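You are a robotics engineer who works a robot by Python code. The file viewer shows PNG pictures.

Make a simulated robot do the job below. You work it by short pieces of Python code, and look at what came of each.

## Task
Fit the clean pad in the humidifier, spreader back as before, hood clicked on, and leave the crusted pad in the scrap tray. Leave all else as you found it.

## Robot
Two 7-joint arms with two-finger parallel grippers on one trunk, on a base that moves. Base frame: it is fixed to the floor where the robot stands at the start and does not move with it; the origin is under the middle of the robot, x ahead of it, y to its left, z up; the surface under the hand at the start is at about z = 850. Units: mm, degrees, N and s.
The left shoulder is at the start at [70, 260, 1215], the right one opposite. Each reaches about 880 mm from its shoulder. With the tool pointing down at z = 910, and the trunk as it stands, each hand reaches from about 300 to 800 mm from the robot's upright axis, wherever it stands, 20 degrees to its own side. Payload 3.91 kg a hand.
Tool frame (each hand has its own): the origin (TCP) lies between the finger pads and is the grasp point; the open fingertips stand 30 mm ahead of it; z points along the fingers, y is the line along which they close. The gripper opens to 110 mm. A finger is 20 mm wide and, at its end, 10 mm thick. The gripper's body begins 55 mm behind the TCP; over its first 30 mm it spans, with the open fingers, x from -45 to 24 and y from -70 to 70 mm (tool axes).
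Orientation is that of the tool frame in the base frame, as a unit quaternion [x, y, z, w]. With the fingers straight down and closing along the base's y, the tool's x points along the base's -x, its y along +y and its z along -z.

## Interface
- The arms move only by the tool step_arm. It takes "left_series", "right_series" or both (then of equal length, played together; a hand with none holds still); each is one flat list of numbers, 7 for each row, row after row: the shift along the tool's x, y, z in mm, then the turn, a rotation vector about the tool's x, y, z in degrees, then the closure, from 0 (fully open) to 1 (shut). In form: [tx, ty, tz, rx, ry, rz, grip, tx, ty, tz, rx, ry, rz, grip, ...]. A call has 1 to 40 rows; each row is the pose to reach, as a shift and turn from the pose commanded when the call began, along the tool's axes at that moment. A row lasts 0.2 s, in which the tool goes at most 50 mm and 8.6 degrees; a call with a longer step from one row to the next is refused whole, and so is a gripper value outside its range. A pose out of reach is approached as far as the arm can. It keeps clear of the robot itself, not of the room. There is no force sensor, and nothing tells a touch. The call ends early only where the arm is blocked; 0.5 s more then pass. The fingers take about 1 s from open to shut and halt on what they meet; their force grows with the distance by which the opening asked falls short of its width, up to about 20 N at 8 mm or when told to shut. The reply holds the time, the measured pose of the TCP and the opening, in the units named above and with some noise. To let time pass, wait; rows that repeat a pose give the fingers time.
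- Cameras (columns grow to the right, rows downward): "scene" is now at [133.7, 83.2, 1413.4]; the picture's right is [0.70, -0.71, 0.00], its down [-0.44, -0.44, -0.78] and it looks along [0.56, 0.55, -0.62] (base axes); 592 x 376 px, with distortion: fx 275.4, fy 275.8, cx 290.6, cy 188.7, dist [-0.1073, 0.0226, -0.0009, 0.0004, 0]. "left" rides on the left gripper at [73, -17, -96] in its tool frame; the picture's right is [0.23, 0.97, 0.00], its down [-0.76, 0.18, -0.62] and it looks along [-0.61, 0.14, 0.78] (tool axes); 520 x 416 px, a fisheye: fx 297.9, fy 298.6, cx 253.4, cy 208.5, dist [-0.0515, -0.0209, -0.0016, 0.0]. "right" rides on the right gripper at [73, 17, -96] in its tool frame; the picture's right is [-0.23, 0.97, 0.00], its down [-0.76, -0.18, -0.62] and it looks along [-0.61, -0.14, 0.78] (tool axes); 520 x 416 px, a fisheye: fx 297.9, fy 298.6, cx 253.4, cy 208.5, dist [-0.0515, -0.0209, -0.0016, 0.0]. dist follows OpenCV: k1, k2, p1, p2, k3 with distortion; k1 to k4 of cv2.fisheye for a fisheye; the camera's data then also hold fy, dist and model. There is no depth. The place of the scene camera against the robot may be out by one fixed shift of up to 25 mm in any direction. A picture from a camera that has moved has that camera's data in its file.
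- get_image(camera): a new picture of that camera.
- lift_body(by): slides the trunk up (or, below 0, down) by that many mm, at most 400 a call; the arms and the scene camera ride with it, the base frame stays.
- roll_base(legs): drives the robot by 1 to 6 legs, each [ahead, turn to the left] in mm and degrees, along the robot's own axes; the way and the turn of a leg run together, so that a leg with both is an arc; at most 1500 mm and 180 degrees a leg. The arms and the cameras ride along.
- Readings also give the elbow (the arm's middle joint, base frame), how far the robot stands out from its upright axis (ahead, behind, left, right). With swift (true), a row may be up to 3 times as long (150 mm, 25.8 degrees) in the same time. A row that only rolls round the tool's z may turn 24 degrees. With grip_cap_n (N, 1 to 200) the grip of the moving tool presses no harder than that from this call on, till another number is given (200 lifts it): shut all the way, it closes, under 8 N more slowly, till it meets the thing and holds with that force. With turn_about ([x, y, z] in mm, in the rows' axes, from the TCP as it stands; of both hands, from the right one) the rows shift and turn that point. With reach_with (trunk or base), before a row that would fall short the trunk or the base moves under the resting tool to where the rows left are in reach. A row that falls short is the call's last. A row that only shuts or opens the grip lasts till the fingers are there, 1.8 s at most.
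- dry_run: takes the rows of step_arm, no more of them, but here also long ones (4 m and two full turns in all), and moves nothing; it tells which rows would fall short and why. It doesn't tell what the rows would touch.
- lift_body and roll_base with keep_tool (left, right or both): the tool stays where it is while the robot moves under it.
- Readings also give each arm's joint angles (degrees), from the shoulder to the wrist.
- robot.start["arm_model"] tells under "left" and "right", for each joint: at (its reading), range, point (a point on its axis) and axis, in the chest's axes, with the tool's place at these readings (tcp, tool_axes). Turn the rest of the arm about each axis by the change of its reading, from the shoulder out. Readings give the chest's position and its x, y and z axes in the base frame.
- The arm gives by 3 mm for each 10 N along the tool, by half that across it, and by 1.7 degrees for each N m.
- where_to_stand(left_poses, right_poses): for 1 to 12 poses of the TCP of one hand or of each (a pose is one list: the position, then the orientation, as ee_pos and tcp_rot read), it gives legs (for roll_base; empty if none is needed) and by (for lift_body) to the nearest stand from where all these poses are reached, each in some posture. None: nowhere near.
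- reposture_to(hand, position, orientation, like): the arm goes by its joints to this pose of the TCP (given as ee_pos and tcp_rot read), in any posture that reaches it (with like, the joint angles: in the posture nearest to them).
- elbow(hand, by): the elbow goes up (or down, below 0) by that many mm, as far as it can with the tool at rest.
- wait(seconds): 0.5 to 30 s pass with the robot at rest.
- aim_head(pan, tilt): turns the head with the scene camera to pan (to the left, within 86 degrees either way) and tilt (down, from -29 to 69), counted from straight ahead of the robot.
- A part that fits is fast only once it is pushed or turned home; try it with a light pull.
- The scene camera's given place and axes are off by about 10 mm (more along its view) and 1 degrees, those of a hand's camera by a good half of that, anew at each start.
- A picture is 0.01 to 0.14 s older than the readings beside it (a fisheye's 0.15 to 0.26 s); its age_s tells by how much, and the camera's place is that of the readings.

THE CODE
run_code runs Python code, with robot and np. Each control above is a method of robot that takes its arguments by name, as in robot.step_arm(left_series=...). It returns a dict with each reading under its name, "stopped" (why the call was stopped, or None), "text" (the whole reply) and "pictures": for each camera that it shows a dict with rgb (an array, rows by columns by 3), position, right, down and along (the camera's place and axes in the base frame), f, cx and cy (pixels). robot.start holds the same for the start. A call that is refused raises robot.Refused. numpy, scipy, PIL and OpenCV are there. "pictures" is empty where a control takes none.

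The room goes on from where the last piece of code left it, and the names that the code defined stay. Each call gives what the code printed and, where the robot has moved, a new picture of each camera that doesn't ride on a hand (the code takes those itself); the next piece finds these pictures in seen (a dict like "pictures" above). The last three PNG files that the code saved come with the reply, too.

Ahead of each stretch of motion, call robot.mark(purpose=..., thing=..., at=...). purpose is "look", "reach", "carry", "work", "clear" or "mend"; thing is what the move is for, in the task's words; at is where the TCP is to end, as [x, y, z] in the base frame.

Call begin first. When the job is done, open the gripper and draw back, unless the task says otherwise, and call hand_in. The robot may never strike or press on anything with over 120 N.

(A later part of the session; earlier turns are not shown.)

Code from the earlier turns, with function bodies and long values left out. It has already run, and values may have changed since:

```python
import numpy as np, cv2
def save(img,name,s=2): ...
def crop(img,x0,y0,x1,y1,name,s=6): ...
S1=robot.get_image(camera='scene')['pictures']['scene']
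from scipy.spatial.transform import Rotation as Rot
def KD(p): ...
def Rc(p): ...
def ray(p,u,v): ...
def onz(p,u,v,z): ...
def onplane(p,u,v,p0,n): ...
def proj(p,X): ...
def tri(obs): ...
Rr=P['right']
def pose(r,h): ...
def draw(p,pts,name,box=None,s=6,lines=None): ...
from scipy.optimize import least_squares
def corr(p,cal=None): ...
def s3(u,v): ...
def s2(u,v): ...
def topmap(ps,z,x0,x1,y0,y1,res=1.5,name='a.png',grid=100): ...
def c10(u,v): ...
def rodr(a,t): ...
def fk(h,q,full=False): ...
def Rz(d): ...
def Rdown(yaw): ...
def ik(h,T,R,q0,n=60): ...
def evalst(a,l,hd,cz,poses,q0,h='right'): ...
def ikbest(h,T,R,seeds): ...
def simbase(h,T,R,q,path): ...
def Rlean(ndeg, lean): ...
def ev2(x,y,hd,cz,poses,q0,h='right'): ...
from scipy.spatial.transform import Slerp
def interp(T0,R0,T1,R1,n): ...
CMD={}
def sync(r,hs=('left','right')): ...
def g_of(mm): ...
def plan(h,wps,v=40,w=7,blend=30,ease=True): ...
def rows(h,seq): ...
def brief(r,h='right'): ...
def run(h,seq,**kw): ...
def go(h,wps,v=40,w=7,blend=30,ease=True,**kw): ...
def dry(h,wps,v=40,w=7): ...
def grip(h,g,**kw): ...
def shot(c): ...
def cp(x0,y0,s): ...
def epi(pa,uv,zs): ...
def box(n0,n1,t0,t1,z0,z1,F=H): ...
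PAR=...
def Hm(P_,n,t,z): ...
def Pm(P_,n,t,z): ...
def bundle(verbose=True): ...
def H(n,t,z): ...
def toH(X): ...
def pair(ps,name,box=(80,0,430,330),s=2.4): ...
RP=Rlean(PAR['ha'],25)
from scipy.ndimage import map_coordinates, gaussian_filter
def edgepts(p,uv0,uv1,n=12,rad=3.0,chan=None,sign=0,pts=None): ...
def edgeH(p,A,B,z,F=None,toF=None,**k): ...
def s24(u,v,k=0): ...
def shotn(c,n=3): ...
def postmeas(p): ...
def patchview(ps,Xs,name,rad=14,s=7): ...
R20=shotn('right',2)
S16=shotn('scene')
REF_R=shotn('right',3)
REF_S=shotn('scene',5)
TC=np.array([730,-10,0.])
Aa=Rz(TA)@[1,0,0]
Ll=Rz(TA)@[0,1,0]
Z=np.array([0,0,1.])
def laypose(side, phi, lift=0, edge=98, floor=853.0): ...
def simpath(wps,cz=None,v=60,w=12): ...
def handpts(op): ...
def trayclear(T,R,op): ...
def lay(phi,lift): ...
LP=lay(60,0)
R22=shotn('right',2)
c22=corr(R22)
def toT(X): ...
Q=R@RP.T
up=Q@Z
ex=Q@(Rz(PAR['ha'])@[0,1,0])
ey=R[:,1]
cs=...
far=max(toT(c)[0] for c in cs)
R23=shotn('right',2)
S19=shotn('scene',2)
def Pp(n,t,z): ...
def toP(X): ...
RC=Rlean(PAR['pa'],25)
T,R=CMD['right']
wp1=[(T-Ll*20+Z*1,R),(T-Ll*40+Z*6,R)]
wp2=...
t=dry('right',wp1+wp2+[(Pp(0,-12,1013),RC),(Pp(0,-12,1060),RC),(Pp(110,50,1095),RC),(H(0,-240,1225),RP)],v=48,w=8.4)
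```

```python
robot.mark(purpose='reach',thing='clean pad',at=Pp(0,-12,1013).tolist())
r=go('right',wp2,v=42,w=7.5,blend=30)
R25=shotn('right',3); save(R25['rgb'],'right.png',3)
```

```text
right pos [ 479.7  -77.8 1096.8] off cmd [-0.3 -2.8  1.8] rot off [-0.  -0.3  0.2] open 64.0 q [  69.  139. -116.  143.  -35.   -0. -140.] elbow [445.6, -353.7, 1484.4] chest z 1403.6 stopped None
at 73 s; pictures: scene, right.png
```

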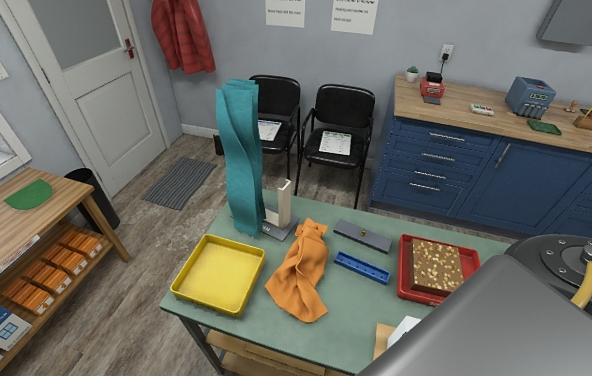

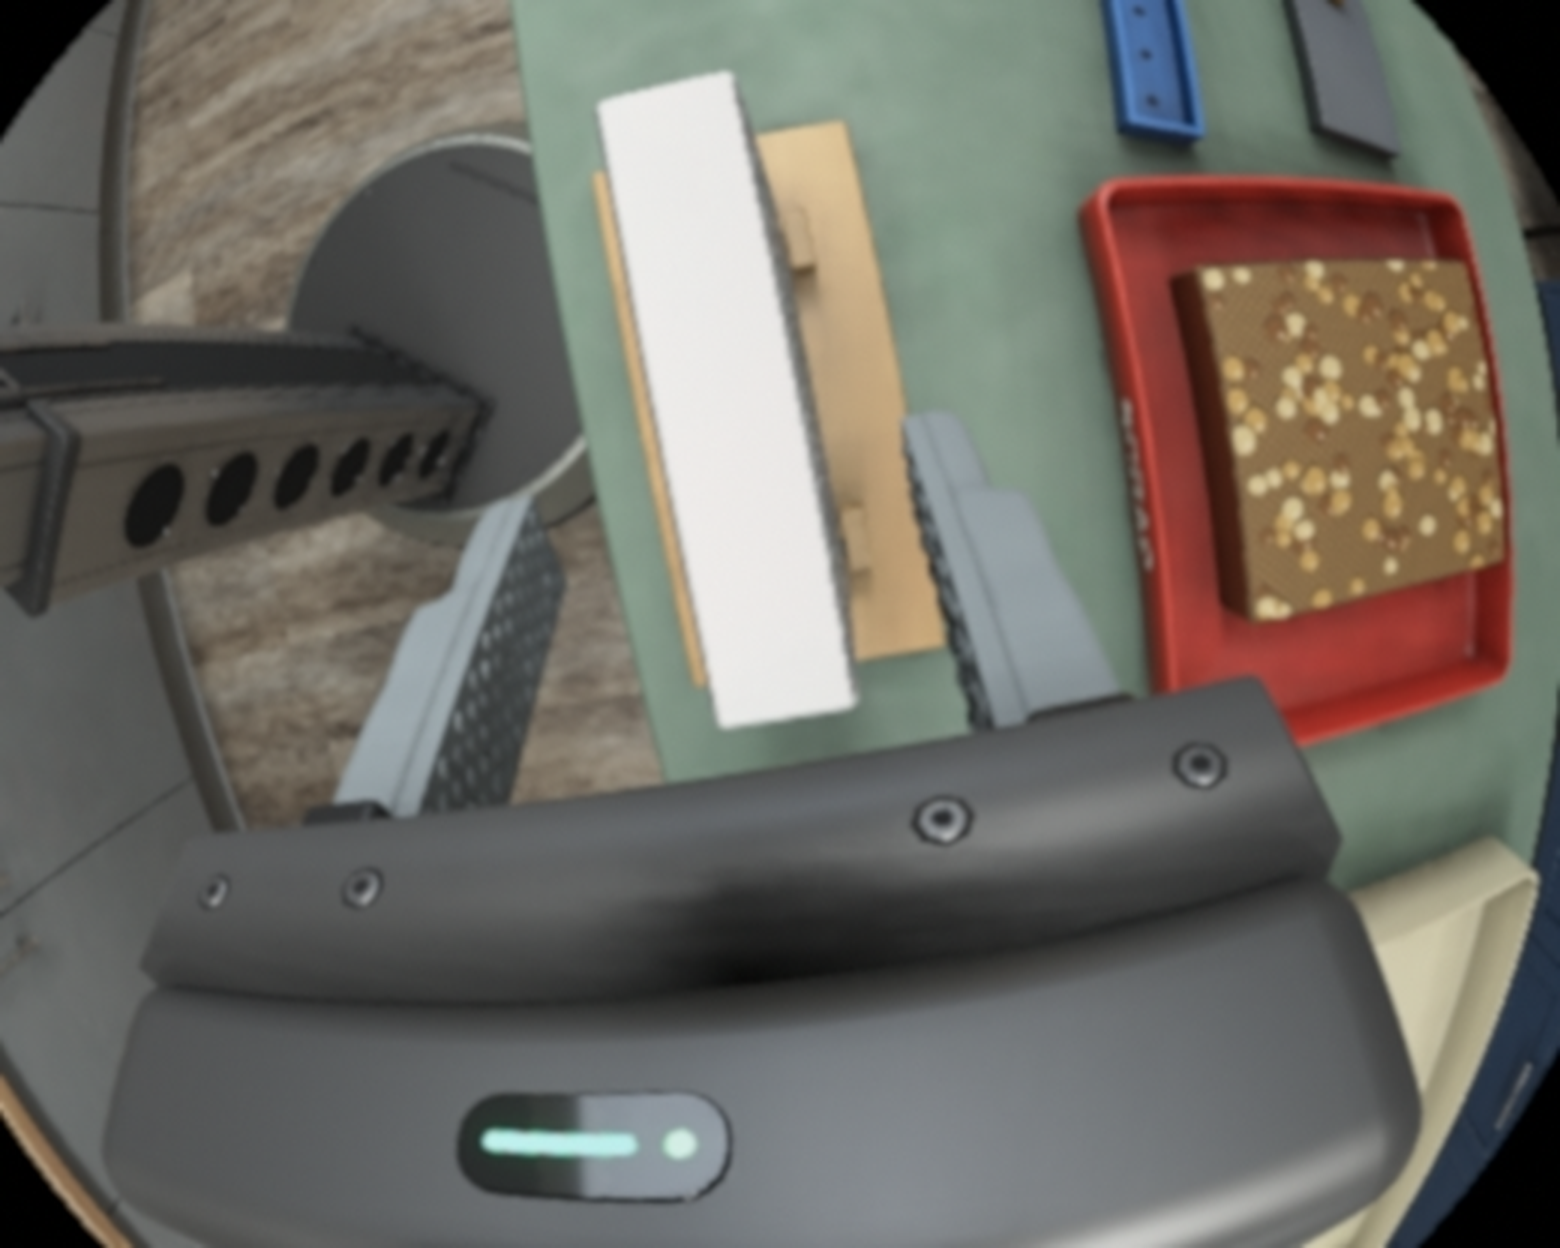

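```python
c25=corr(R25)
for z in (1005,1010,1015):
    print(z,[toP(onz(c25,*s3(*uv),z))[:2] for uv in [(599,104),(733,71),(856,705),(720,728)]])
k=dict(F=Pp,toF=toP,chan=[0,0,1],rad=4)
cs=np.array([toP(onz(c25,*s3(*uv),1010))[:2] for uv in [(599,104),(733,71),(856,705),(720,728)]])
def seg(a,b,f=0.12): return a+(b-a)*f,b-(b-a)*f
for nm,(a,b) in dict(left=(cs[0],cs[1]),back=(cs[1],cs[2]),right=(cs[2],cs[3]),front=(cs[3],cs[0])).items():
    e=edgeH(R25,*seg(a,b),1010,**k); print(nm,e[:,0],e[:,1])
print('rack',[toP(onz(c25,*s3(*uv),856))[:2] for uv in [(846,121),(593,174),(696,687),(945,648)]])
print('pad top by two views',[toP(tri([(c25,*s3(*a)),(corr(S1),*s3(*b))])[0]) for a,b in [((599,104),(630,795)),((733,71),(608,752)),((856,705),(845,648)),((720,728),(872,680))]])
print('with first hand picture',[toP(tri([(c25,*s3(*a)),(corr(Rr),*s2(*b))])[0]) for a,b in [((733,71),(492,44)),((856,705),(148,310)),((720,728),(101,255))]])
print('old pad in tray',[toT(onz(c25,*s3(*uv),890)) for uv in [(1196,267),(1465,262),(1503,558),(1253,621)]])
crop(R22['rgb'],150,0,280,60,'a.png',10)
crop(S1['rgb'],190,205,315,335,'b.png',8)
```

```text
1005 [array([-21.3,  81.3]), array([14.1, 81.3]), array([ 12.3, -85.9]), array([-23.5, -85.9])]
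1010 [array([-20.3,  79.1]), array([14.2, 79.1]), array([ 12.4, -84.2]), array([-22.5, -84.3])]
1015 [array([-19.4,  76.9]), array([14.4, 76.9]), array([ 12.6, -82.5]), array([-21.5, -82.6])]
left [-16.2 -12.5  -8.7  -4.9  -1.2   2.6   6.3  10.1] [80.1 80.1 79.9 79.9 79.8 79.8 79.8 79.7]
back [13.2 13.  13.  12.9 12.5 12.5 12.6 12.5] [ 59.5  41.8  24.1   6.3 -11.4 -29.1 -46.9 -64.6]
right [  8.2   4.5   0.7  -3.1  -6.9 -10.7 -14.5 -18.3] [-84.8 -84.7 -84.8 -84.5 -84.7 -84.5 -84.5 -84.4]
front [-22.2 -22.1 -21.9 -21.6 -21.5 -21.3 -21.  -20.9] [-64.7 -46.9 -29.2 -11.4   6.3  24.   41.8  59.5]
rack [array([ 51.6, 111.2]), array([-57.8, 112.4]), array([ -59.6, -116.1]), array([  48.8, -118. ])]
pad top by two views [array([ -19.2,   80.2, 1011.7]), array([  15.3,   80.2, 1012.2]), array([  12.8,  -81.7, 1013.6]), array([ -21.1,  -81. , 1014.8])]
with first hand picture [array([  15.7,   83.2, 1001. ]), array([  14.5,  -84.7, 1007.8]), array([ -19.6,  -83.9, 1010. ])]
old pad in tray [array([-80.2,  80.5, 890. ]), array([ 89.4,  80.2, 890. ]), array([ 87.7, -66.5, 890. ]), array([-79.2, -65.7, 890. ])]
at 73 s; pictures: a.png, b.png
```

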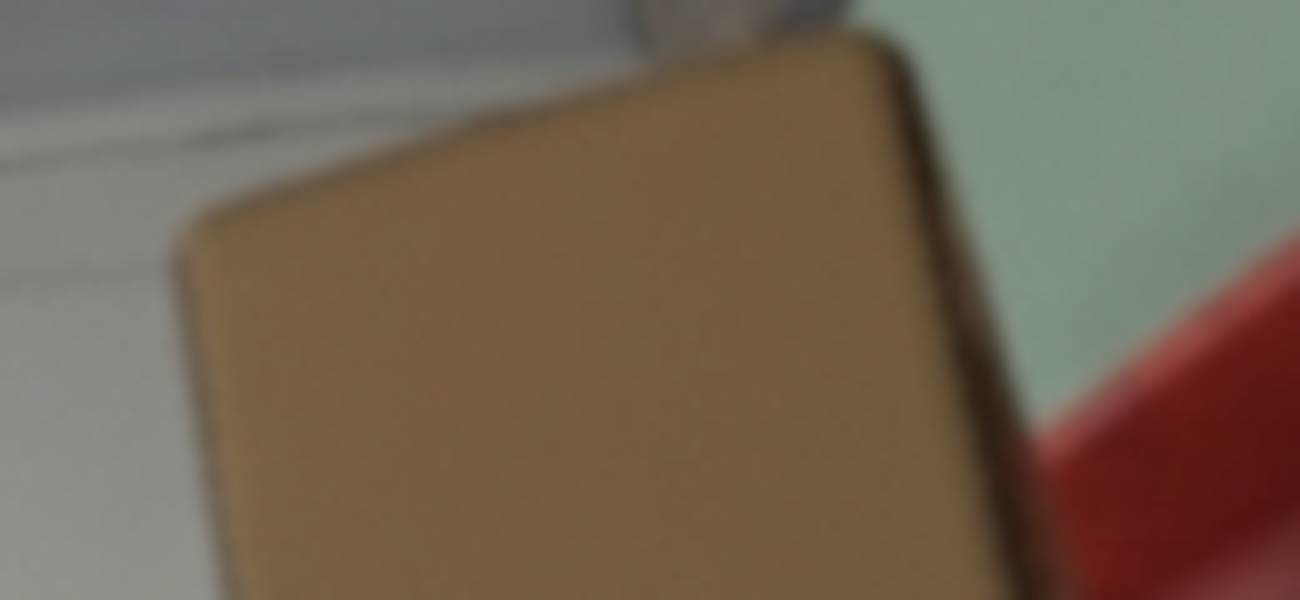

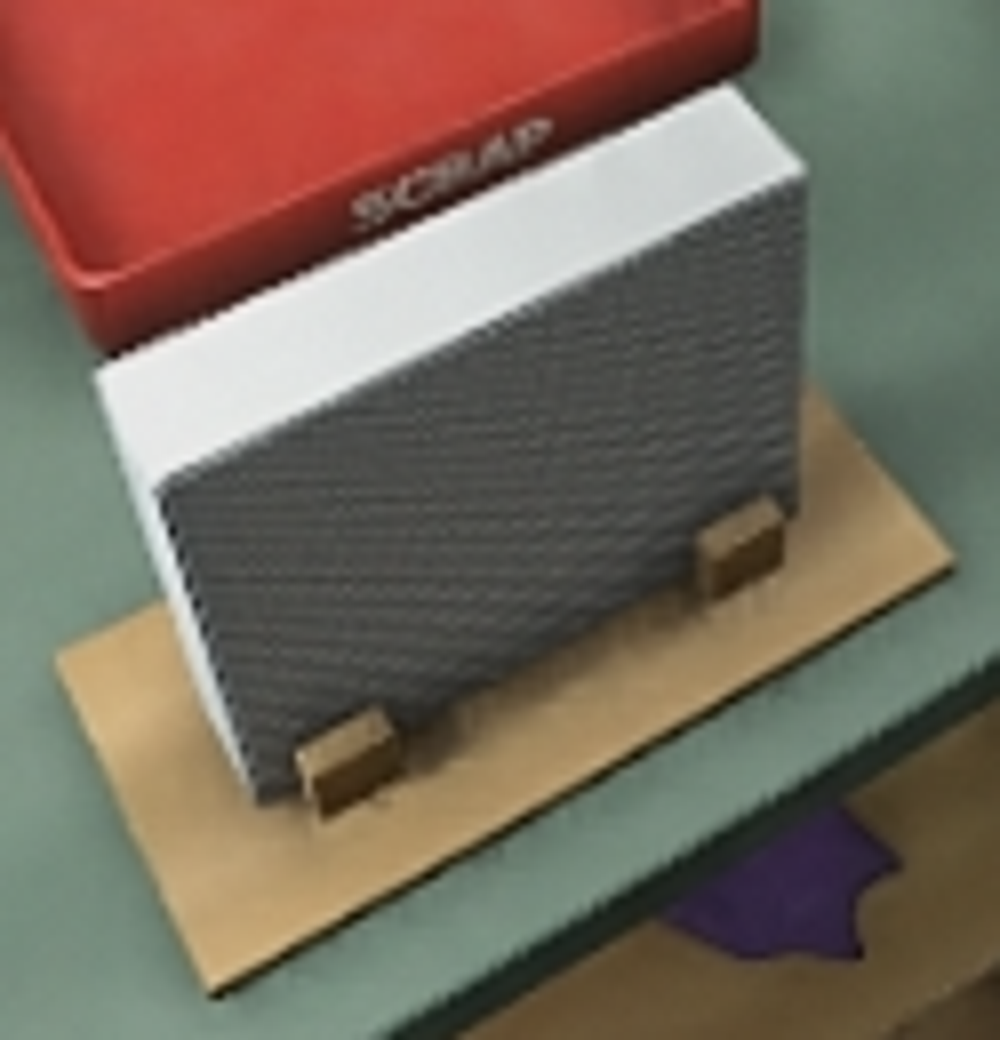

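```python
T,R=pose(R25['r'],'right'); print('cam data minus cmd',Rz(PAR['pa']).T@(R25['position']-(CMD['right'][0]+CMD['right'][1]@[73,17,-96])))
RC=Rlean(18.4,25); CG=Pp(-3.7,-13.5,1007)
robot.mark(purpose='reach',thing='clean pad',at=CG.tolist())
r=go('right',[(Pp(-3.7,-20,1050),RC,g_of(56)),(CG,RC,g_of(54))],v=24,blend=15)
R26=shotn('right',2); pair([R22,R26],'right.png'); print(toP(pose(r,'right')[0]))
```

```text
cam data minus cmd [-1.9 -1.1  2.4]
right pos [ 469.9  -57.7 1008.4] off cmd [ 0.4 -1.9  1.4] rot off [ 0.1 -0.2  0.3] open 54.2 q [  86.  131. -140.  135.  -30.  -12. -147.] elbow [478.7, -346.5, 1396.1] chest z 1403.6 stopped None
[  -4.   -15.4 1008.4]
at 75 s; pictures: scene, right.png
```

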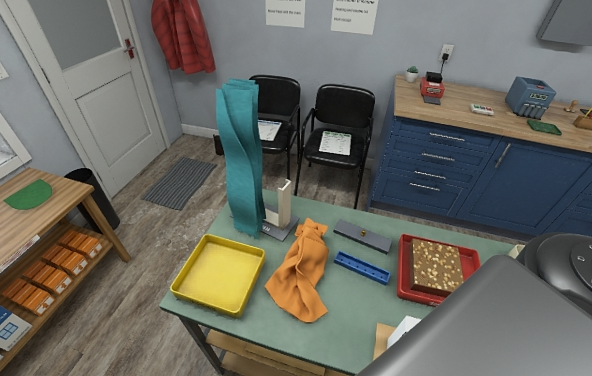

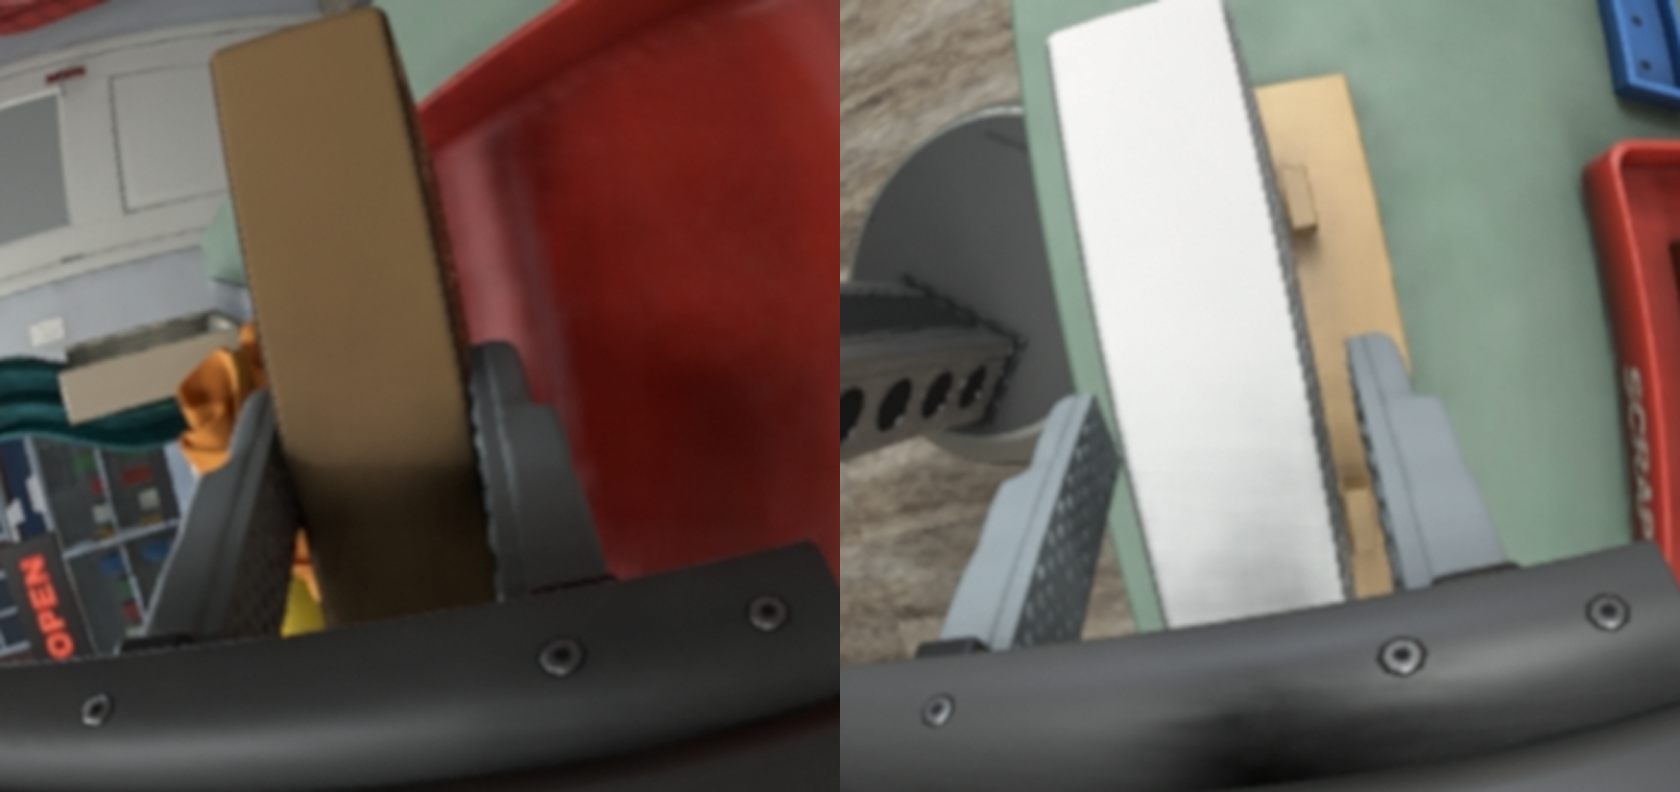

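```python
r=grip('right',1.0); CPG=pose(r,'right'); print(toP(CPG[0]))
R27=shotn('right',3)
RCAM=np.stack([[-0.23,0.97,0.0],[-0.76,-0.18,-0.62],[-0.61,-0.14,0.78]],1)
_al=np.array([-0.6065,-0.141,0.7825]); _rt=np.cross(_al,[0,0,1.]); _rt/=np.linalg.norm(_rt); _rt*=np.sign(_rt[1]); _dn=np.cross(_al,_rt)
def virt(p,lean):
    # the picture as if the TCP stood at the origin with orientation Rlean(0,lean)
    R=Rlean(0,lean); q=dict(p); q['position']=R@np.array([73.2,17.2,-96.]); q['right'],q['down'],q['along']=R@_rt,R@_dn,R@_al; return q
I3=lambda n,t,z:np.array([n,t,z],float); idf=lambda X:np.array(X)
def inhand(p,z,chf,chb,chl,w=17.5,tl=91,lean=25,trange=(10,80)):
    v=virt(p,lean); k=dict(F=I3,toF=idf,rad=5)
    f=edgeH(v,(-w,trange[0]),(-w,trange[1]),z,chan=chf,**k); b=edgeH(v,(w,trange[0]),(w,trange[1]),z,chan=chb,**k); l=edgeH(v,(-14,tl),(2,tl),z,chan=chl,**k)
    print(' front',f[:,0],'\n back',b[:,0],'\n left',l[:,1])
print('old'); inhand(R22,-3,[0,0,1],[1,1,0],[0,0,1])
print('new open'); inhand(R26,-3,[0,0,1],[1,1,1],[0,0,1],w=18,tl=95)
print('new shut'); inhand(R27,-3,[0,0,1],[1,1,1],[0,0,1],w=18,tl=95)
pair([R22,R27],'right.png')
# height of the clean pad's top from the two hand pictures
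c26=corr(R26)
for z in (1002,1006,1010):
    k=dict(F=Pp,toF=toP,chan=[0,0,1],rad=5)
    o=[]
    for p in (R25,R26):
        f=edgeH(p,(-21.3,10),(-20.9,60),z,**k)[:,0].mean(); b=edgeH(p,(13,10),(13.4,60),z,**k)[:,0].mean(); l=edgeH(p,(-16,81),(0,81),z,**k)[:,1].mean(); o.append((round(b-f,2),round(l,1)))
    print(z,o)
```

```text
right pos [ 469.8  -57.8 1008.5] off cmd [ 0.3 -2.   1.5] rot off [ 0.1 -0.2  0.3] open 37.5 q [  86.  131. -140.  136.  -30.  -12. -147.] elbow [478.7, -346.5, 1396.1] chest z 1403.6 stopped None
[  -4.1  -15.5 1008.5]
old
 front [-17.7 -17.5 -17.5 -17.8 -17.8 -17.7 -17.7 -17.7] 
 back [18.2 17.  16.9 16.9 16.9 16.9 19.3 18.7] 
 left [92.2 92.2 92.1 92.1 92.1 92.4 92.5 92.2]
new open
 front [-17.3 -17.3 -17.3 -17.3 -17.2 -17.1 -17.1 -17.1] 
 back [17.5 17.5 17.7 17.6 17.7 17.7 17.6 17.8] 
 left [96.8 96.8 96.8 96.8 96.9 96.8 96.8 96.7]
new shut
 front [-18.3 -18.  -18.  -17.9 -17.9 -17.9 -17.8 -17.8] 
 back [16.8 16.9 16.8 16.9 16.8 17.  16.9 17. ] 
 left [96.7 96.6 96.7 96.8 96.7 96.7 96.6 96.7]
1002 [(np.float64(35.5), np.float64(83.4)), (np.float64(35.82), np.float64(82.5))]
1006 [(np.float64(34.84), np.float64(81.7)), (np.float64(34.71), np.float64(80.2))]
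1010 [(np.float64(34.2), np.float64(79.9)), (np.float64(33.63), np.float64(77.9))]
at 76 s; pictures: scene, right.png
```

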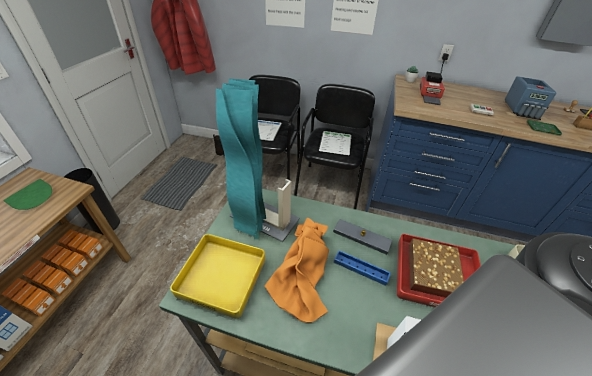

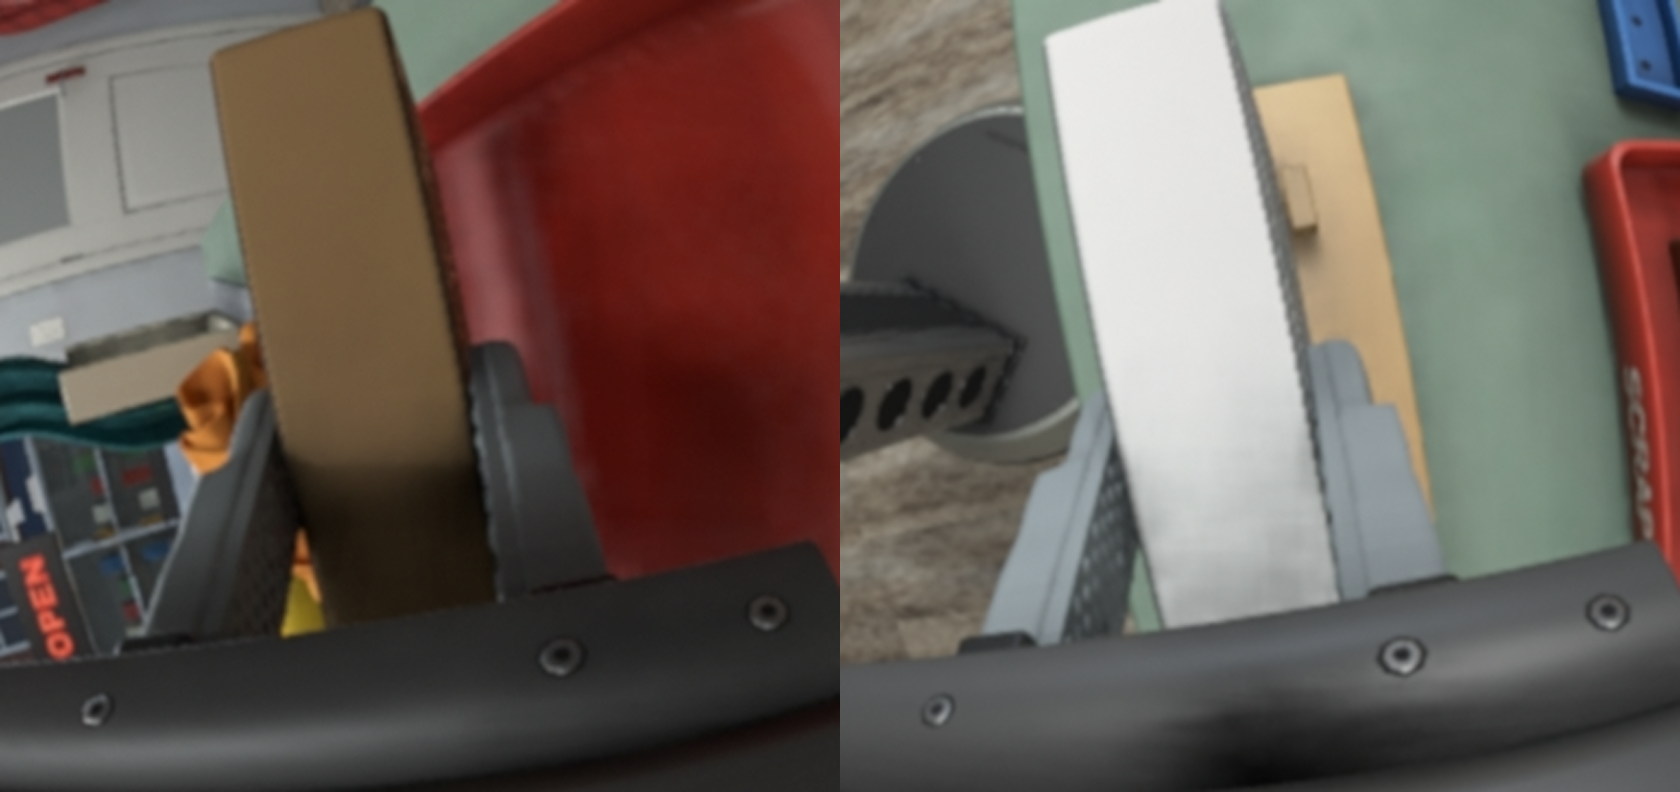

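```python
robot.mark(purpose='carry',thing='clean pad',at=H(0.2,-14.5,1026).tolist())
wp=[(CG+Z*55,RC),(Pp(110,50,1100),RC),(H(0,-245,1226),RP),(H(0.2,-14.5,1226),RP),(H(0.2,-14.5,1205),RP)]
t=dry('right',wp,v=40)
seq=plan('right',wp,v=38,w=7,blend=16)
print([ (toP(T)-toP(CG)).round(0).tolist() for T,R,g in seq[:4]],[toH(T).round(0).tolist() for T,R,g in seq[-9:]],len(seq))
if 'every row' in t['text']:
    r=run('right',seq)
    R28=shotn('right',3); S21=shotn('scene',5); print(toH(pose(r,'right')[0]))
    pair([REF_R,R28],'right.png',(40,0,480,300),1.9); pair([REF_S,S21],'a.png',(240,115,305,205),12)
```

```text
every row is in reach
[[0.0, 0.0, 20.0], [5.0, 3.0, 53.0], [32.0, 18.0, 66.0], [63.0, 35.0, 76.0]] [[-3.0, -253.0, 1222.0], [0.0, -218.0, 1226.0], [0.0, -181.0, 1226.0], [0.0, -144.0, 1226.0], [0.0, -107.0, 1226.0], [0.0, -71.0, 1226.0], [0.0, -34.0, 1226.0], [0.0, -15.0, 1217.0], [0.0, -15.0, 1205.0]] 22
right pos [ 596.   551.5 1206.7] off cmd [-0.8 -1.2  1.7] rot off [-0.  -0.1  0. ] open 37.5 q [ 96.  37. -92.  64. -68.   4. -90.] elbow [595.1, 204.3, 1435.7] chest z 1405.4 stopped None
[  -0.7  -15.7 1206.7]
at 81 s; pictures: scene, right.png, a.png
```

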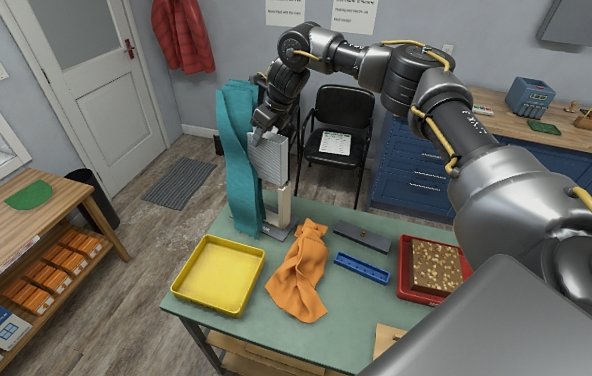

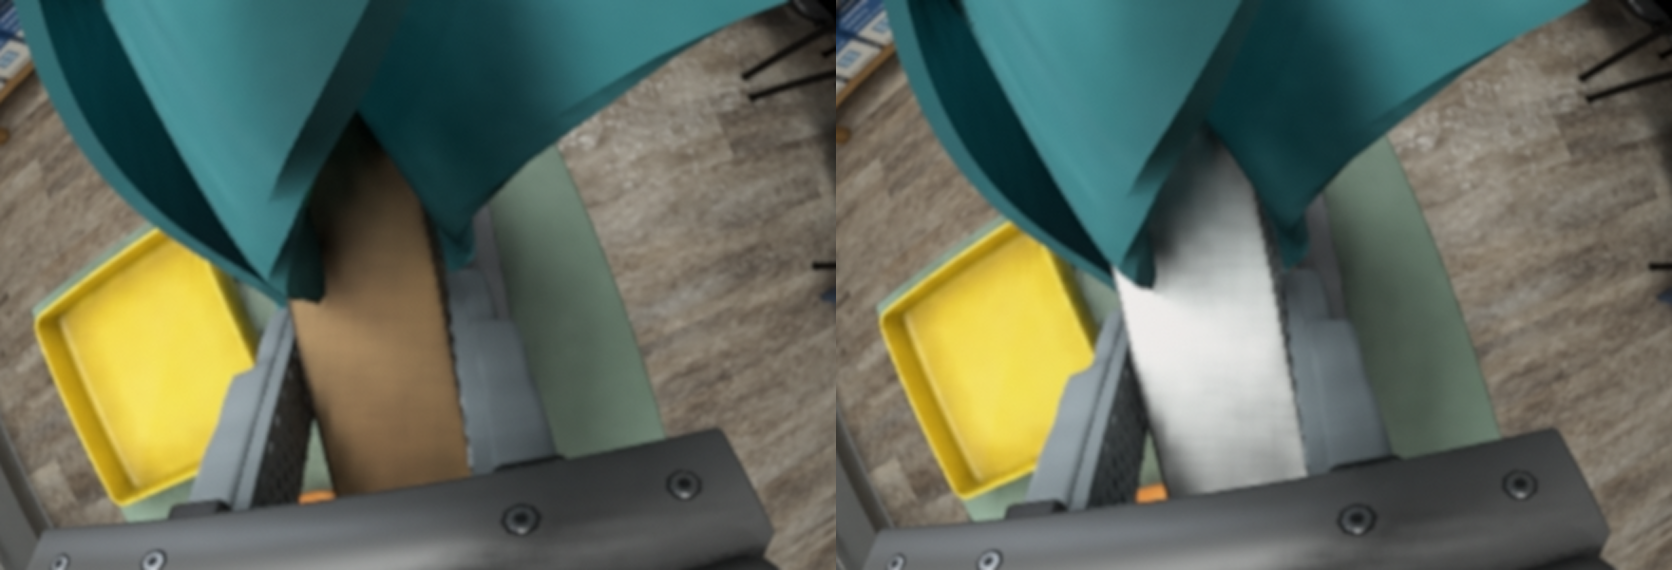

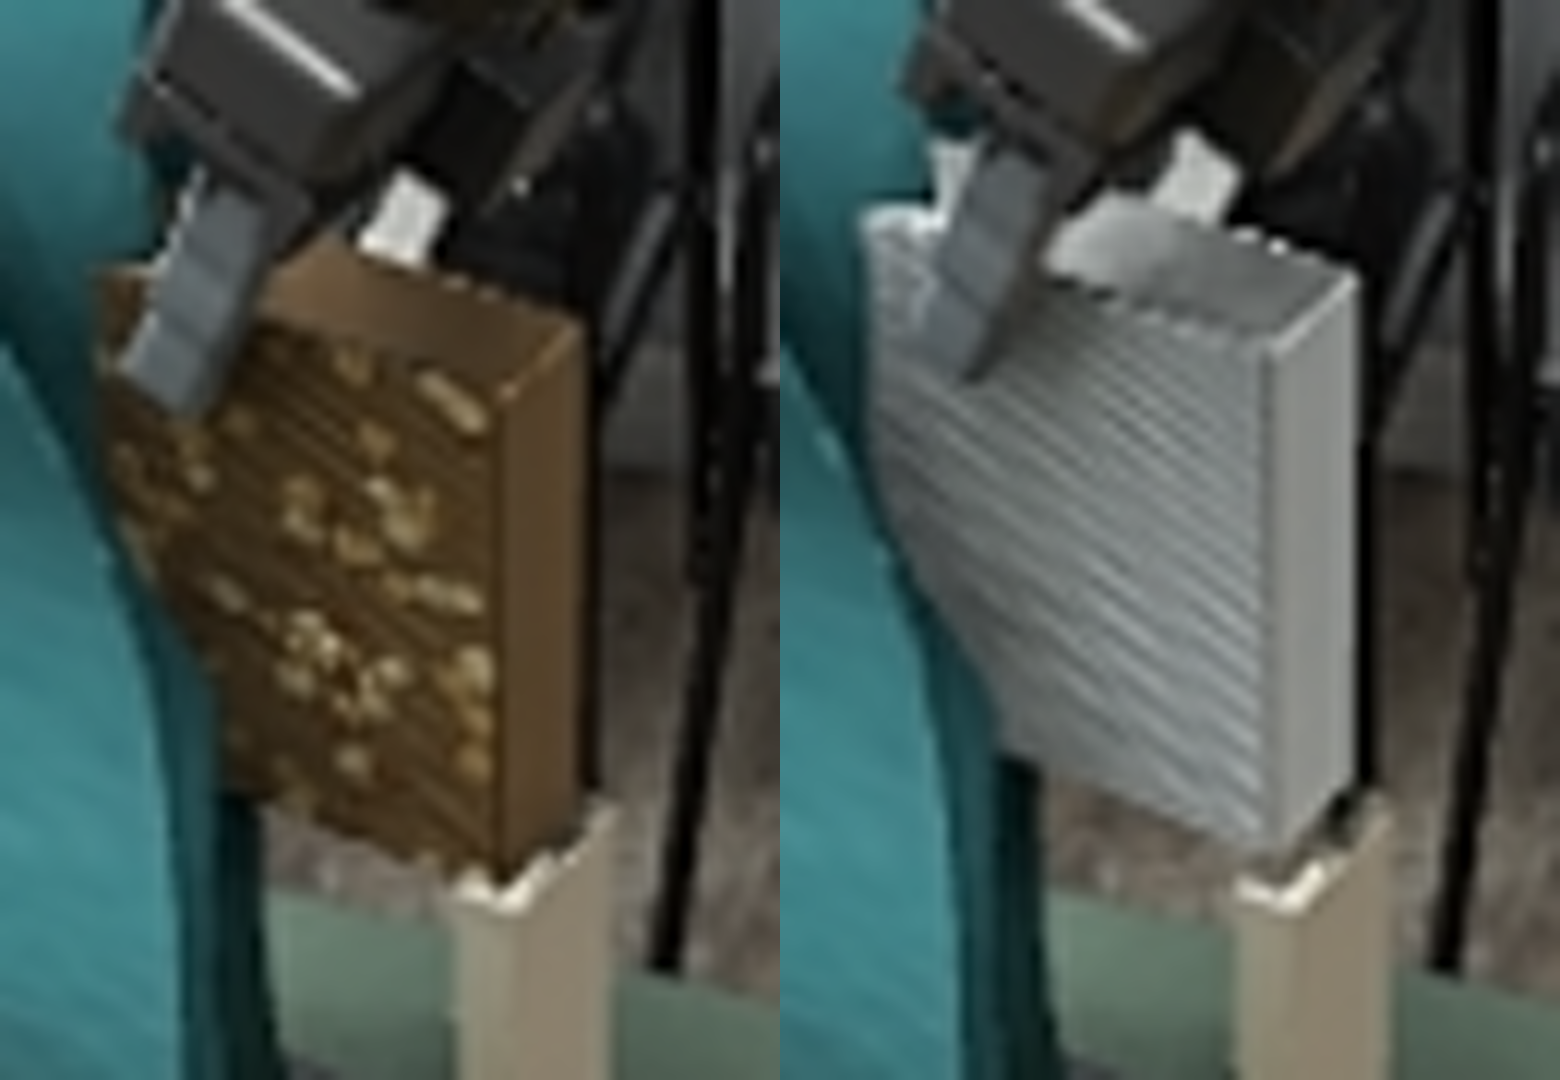

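```python
def rowprof(p,v0,v1,u0=274,u1=297):
    return p['rgb'][v0:v1,u0:u1].astype(float).mean((0,2))
np.set_printoptions(linewidth=200)
print('u',np.arange(274,297))
for nm,p,vs in (('old',REF_S,[(150,156),(162,168),(174,180)]),('new',S21,[(147,153),(159,165),(171,177)])):
    for v in vs: print(nm,v,rowprof(p,*v).round(0))
    print(nm,'post',rowprof(p,194,202).round(0))
cS=corr(S21); J=np.array([proj(cS,H(-18,-84,1050)+Rz(PAR['ha'])@d)[0]-proj(cS,H(-18,-84,1050))[0] for d in np.eye(3)]); print('px per mm n,t,z',J.round(3).tolist())
for nm,X in dict(post_tip_f=H(-23.5,-75.5,1030),post_fr=H(-23.5,-92.5,1030),post_br=H(23.8,-92.5,1030),pad_fr=H(-18,-84.3,1070),pad_br=H(18,-84.3,1070),pad_fr_hi=H(-18,-84.3,1170),pad_br_hi=H(18,-84.3,1170)).items(): print(nm,proj(cS,X)[0])
# hand pose relative to the reference, from the table-level scene
def relpose(pa,pb,mask_fn,zfn):
    ga=cv2.cvtColor(pa['rgb'],cv2.COLOR_RGB2GRAY); gb=cv2.cvtColor(pb['rgb'],cv2.COLOR_RGB2GRAY)
    return ga,gb
def cmdcam(p,T,R):
    q=dict(p); q['position']=T+R@np.array([73.2,17.2,-96.]); q['right'],q['down'],q['along']=R@_rt,R@_dn,R@_al; return q
A_r=corr(cmdcam(REF_R,H(0.2,-12,1196),RP)); B_r=corr(cmdcam(R28,*CMD['right']))
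def patchcmp(ca,cb,uv,z,rad=12):
    X=onz(ca,*uv,z); g=np.arange(-rad,rad+1); U,V=np.meshgrid(g+uv[0],g+uv[1])
    Xs=np.array([onz(ca,u,v,z) for u,v in zip(U.ravel(),V.ravel())]); q=proj(cb,Xs)
    A=np.stack([map_coordinates(ca['rgb'][...,c].astype(float),[V.ravel(),U.ravel()],order=1) for c in range(3)],1)
    def f(d):
        B=np.stack([map_coordinates(cb['rgb'][...,c].astype(float),[q[:,1]+d[1],q[:,0]+d[0]],order=1) for c in range(3)],1)
        return (A-A.mean(0)-(B-B.mean(0))*np.exp(d[2])).ravel()
    s=least_squares(f,[0.01,0.01,0.],diff_step=None,x_scale=[1,1,.1]); return X,proj(cb,X)[0]+s.x[:2],s.x[:2]
FE=[((62,172),888),((104,258),888),((122,128),888),((437,45),0),((420,100),0),((410,180),0),((60,100),0),((350,40),0),((440,140),0)]
for uv,z in FE: print(uv,z,patchcmp(A_r,B_r,uv,z,8)[2].round(2).tolist())
```

```text
u [274 275 276 277 278 279 280 281 282 283 284 285 286 287 288 289 290 291 292 293 294 295 296]
old (150, 156) [51. 54. 51. 50. 56. 62. 54. 44. 62. 63. 63. 64. 65. 67. 48. 11. 38. 42. 43. 43. 44. 46. 51.]
old (162, 168) [60. 71. 71. 68. 76. 72. 58. 44. 64. 64. 64. 65. 66. 65. 37. 15. 43. 45. 42. 43. 44. 43. 47.]
old (174, 180) [56. 54. 54. 53. 66. 86. 84. 42. 63. 65. 64. 64. 66. 63. 22. 22. 64. 68. 69. 72. 75. 82. 50.]
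old post [ 98.  96.  94. 101. 126. 134. 132. 133. 129. 123. 125. 125. 125. 125. 125. 128. 117.  94.  92.  88.  75.  67.  74.]
new (147, 153) [123. 127. 128. 125. 124. 129. 102. 124. 137. 136. 136. 136. 140. 132.  33.  12.  38.  55.  61.  58.  57.  56.  60.]
new (159, 165) [136. 137. 135. 136. 138. 136. 112. 126. 138. 137. 137. 137. 143. 128.   5.  18.  42.  43.  43.  42.  43.  44.  47.]
new (171, 177) [136. 136. 139. 141. 144. 143. 124. 127. 141. 140. 139. 140. 145. 115.   4.  21.  57.  59.  59.  62.  66.  69.  60.]
new post [ 98.  96.  94. 101. 125. 132. 131. 131. 127. 123. 125. 125. 125. 125. 125. 128. 115.  89.  90.  86.  73.  65.  71.]
px per mm n,t,z [[0.177, -0.197], [-0.29, -0.117], [-0.005, -0.252]]
post_tip_f [277.4 192.3]
post_fr [282.2 194.3]
post_br [290.2 185.2]
pad_fr [280.6 182.2]
pad_br [287.  175.3]
pad_fr_hi [280.1 153.8]
pad_br_hi [287.  147.2]
(62, 172) 888 [2.15, -0.05]
(104, 258) 888 [1.72, -0.46]
(122, 128) 888 [6.24, -2.29]
(437, 45) 0 [1.57, 0.85]
(420, 100) 0 [1.57, 0.83]
(410, 180) 0 [1.35, 0.86]
(60, 100) 0 [1.98, -0.08]
(350, 40) 0 [-8.01, -0.2]
(440, 140) 0 [1.39, 0.89]
at 81 s; pictures: none, as the robot has not moved
```

```python
robot.mark(purpose='work',thing='clean pad',at=H(0.8,-14.2,1026).tolist())
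r=go('right',[(H(0.8,-14.2,1202),RP),(H(0.8,-14.2,1184),RP)],v=4,blend=1)
R29=shotn('right',2); S22=shotn('scene',4); print(toH(pose(r,'right')[0]))
pair([R28,R29],'right.png',(40,0,480,300),1.9); pair([S21,S22],'a.png',(240,115,305,205),12)
for p in (R28,R29):
    v=virt(p,25); k=dict(F=I3,toF=idf,rad=5); print(edgeH(v,(-18,-25),(-18,15),-3,chan=[1,0,0],**k)[:,0],edgeH(v,(17,-25),(17,30),-3,chan=[1,1,1],**k)[:,0])
```

```text
right pos [ 595.5  551.1 1186.5] off cmd [-1.8 -2.   2.5] rot off [-0.  -0.2 -0.2] open 37.5 q [ 93.  37. -92.  65. -66.   2. -90.] elbow [595.6, 205.1, 1421.7] chest z 1405.4 stopped None
[  -1.2  -16.  1186.5]
[-18.9 -19.1 -19.  -18.  -17.8 -18.2 -18.7 -18.3] [16.4 16.5 16.5 16.4 16.8 16.8 16.9 16.8]
[-19.2 -19.  -19.  -18.  -18.  -18.2 -18.7 -18.3] [16.4 16.5 16.5 16.4 16.8 16.8 16.8 16.8]
at 83 s; pictures: scene, right.png, a.png
```

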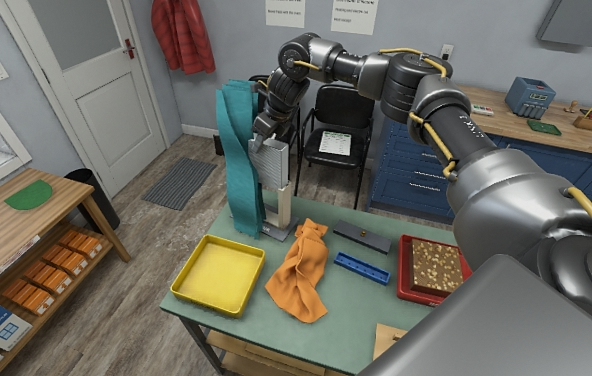

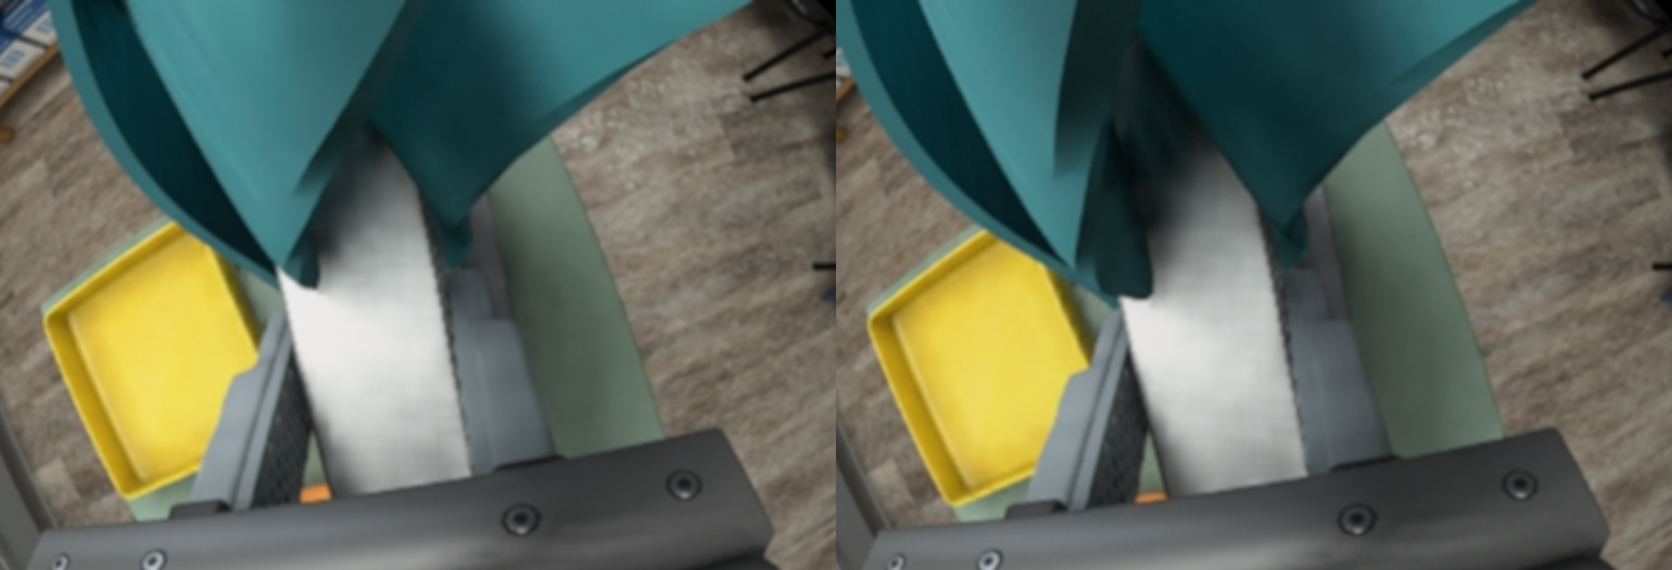

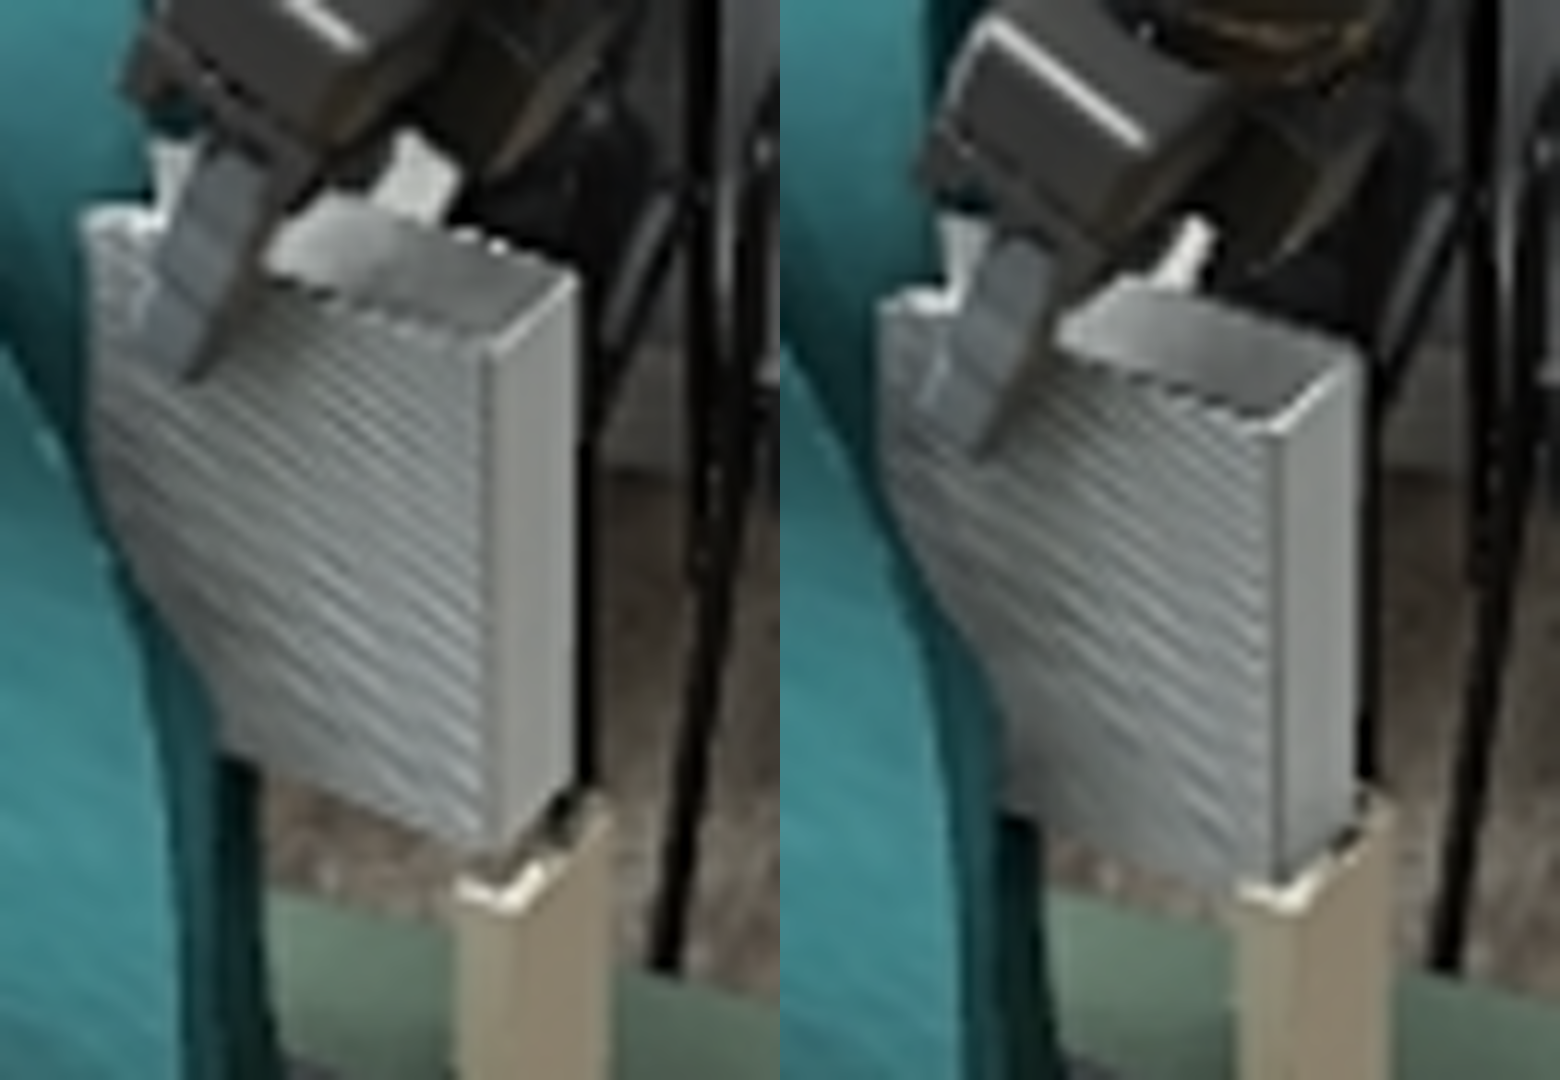

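```python
r=go('right',[(H(0.7,-14.2,1165),RP),(H(0.5,-14.2,1033),RP)],v=18,blend=1)
R30=shotn('right',2); S23=shotn('scene',4); print(toH(pose(r,'right')[0]))
pair([R20,R30],'right.png',(40,0,480,300),1.9); pair([S16,S23],'a.png',(225,140,325,250),8)
for p in (R29,R30):
    v=virt(p,25); k=dict(F=I3,toF=idf,rad=5); print(edgeH(v,(-18,-25),(-18,5),-3,chan=[1,0,0],**k)[:,0],edgeH(v,(17,-25),(17,5),-3,chan=[1,1,1],**k)[:,0])
```

```text
right pos [ 596.9  552.6 1035. ] off cmd [-0.1 -0.5  2. ] rot off [-0.  -0.2 -0.1] open 37.5 q [ 78.  34. -95.  56. -50.   1. -96.] elbow [577.3, 215.2, 1341.4] chest z 1405.4 stopped None
[   0.3  -14.7 1035. ]
[-19.2 -19.  -19.  -19.  -18.  -17.9 -18.1 -18.3] [16.4 16.5 16.5 16.5 16.3 16.6 16.6 16.6]
[-19.  -19.  -18.9 -18.9 -17.8 -18.3 -18.2 -18.3] [16.5 16.6 16.6 16.6 16.4 16.6 16.6 16.6]
at 85 s; pictures: scene, right.png, a.png
```

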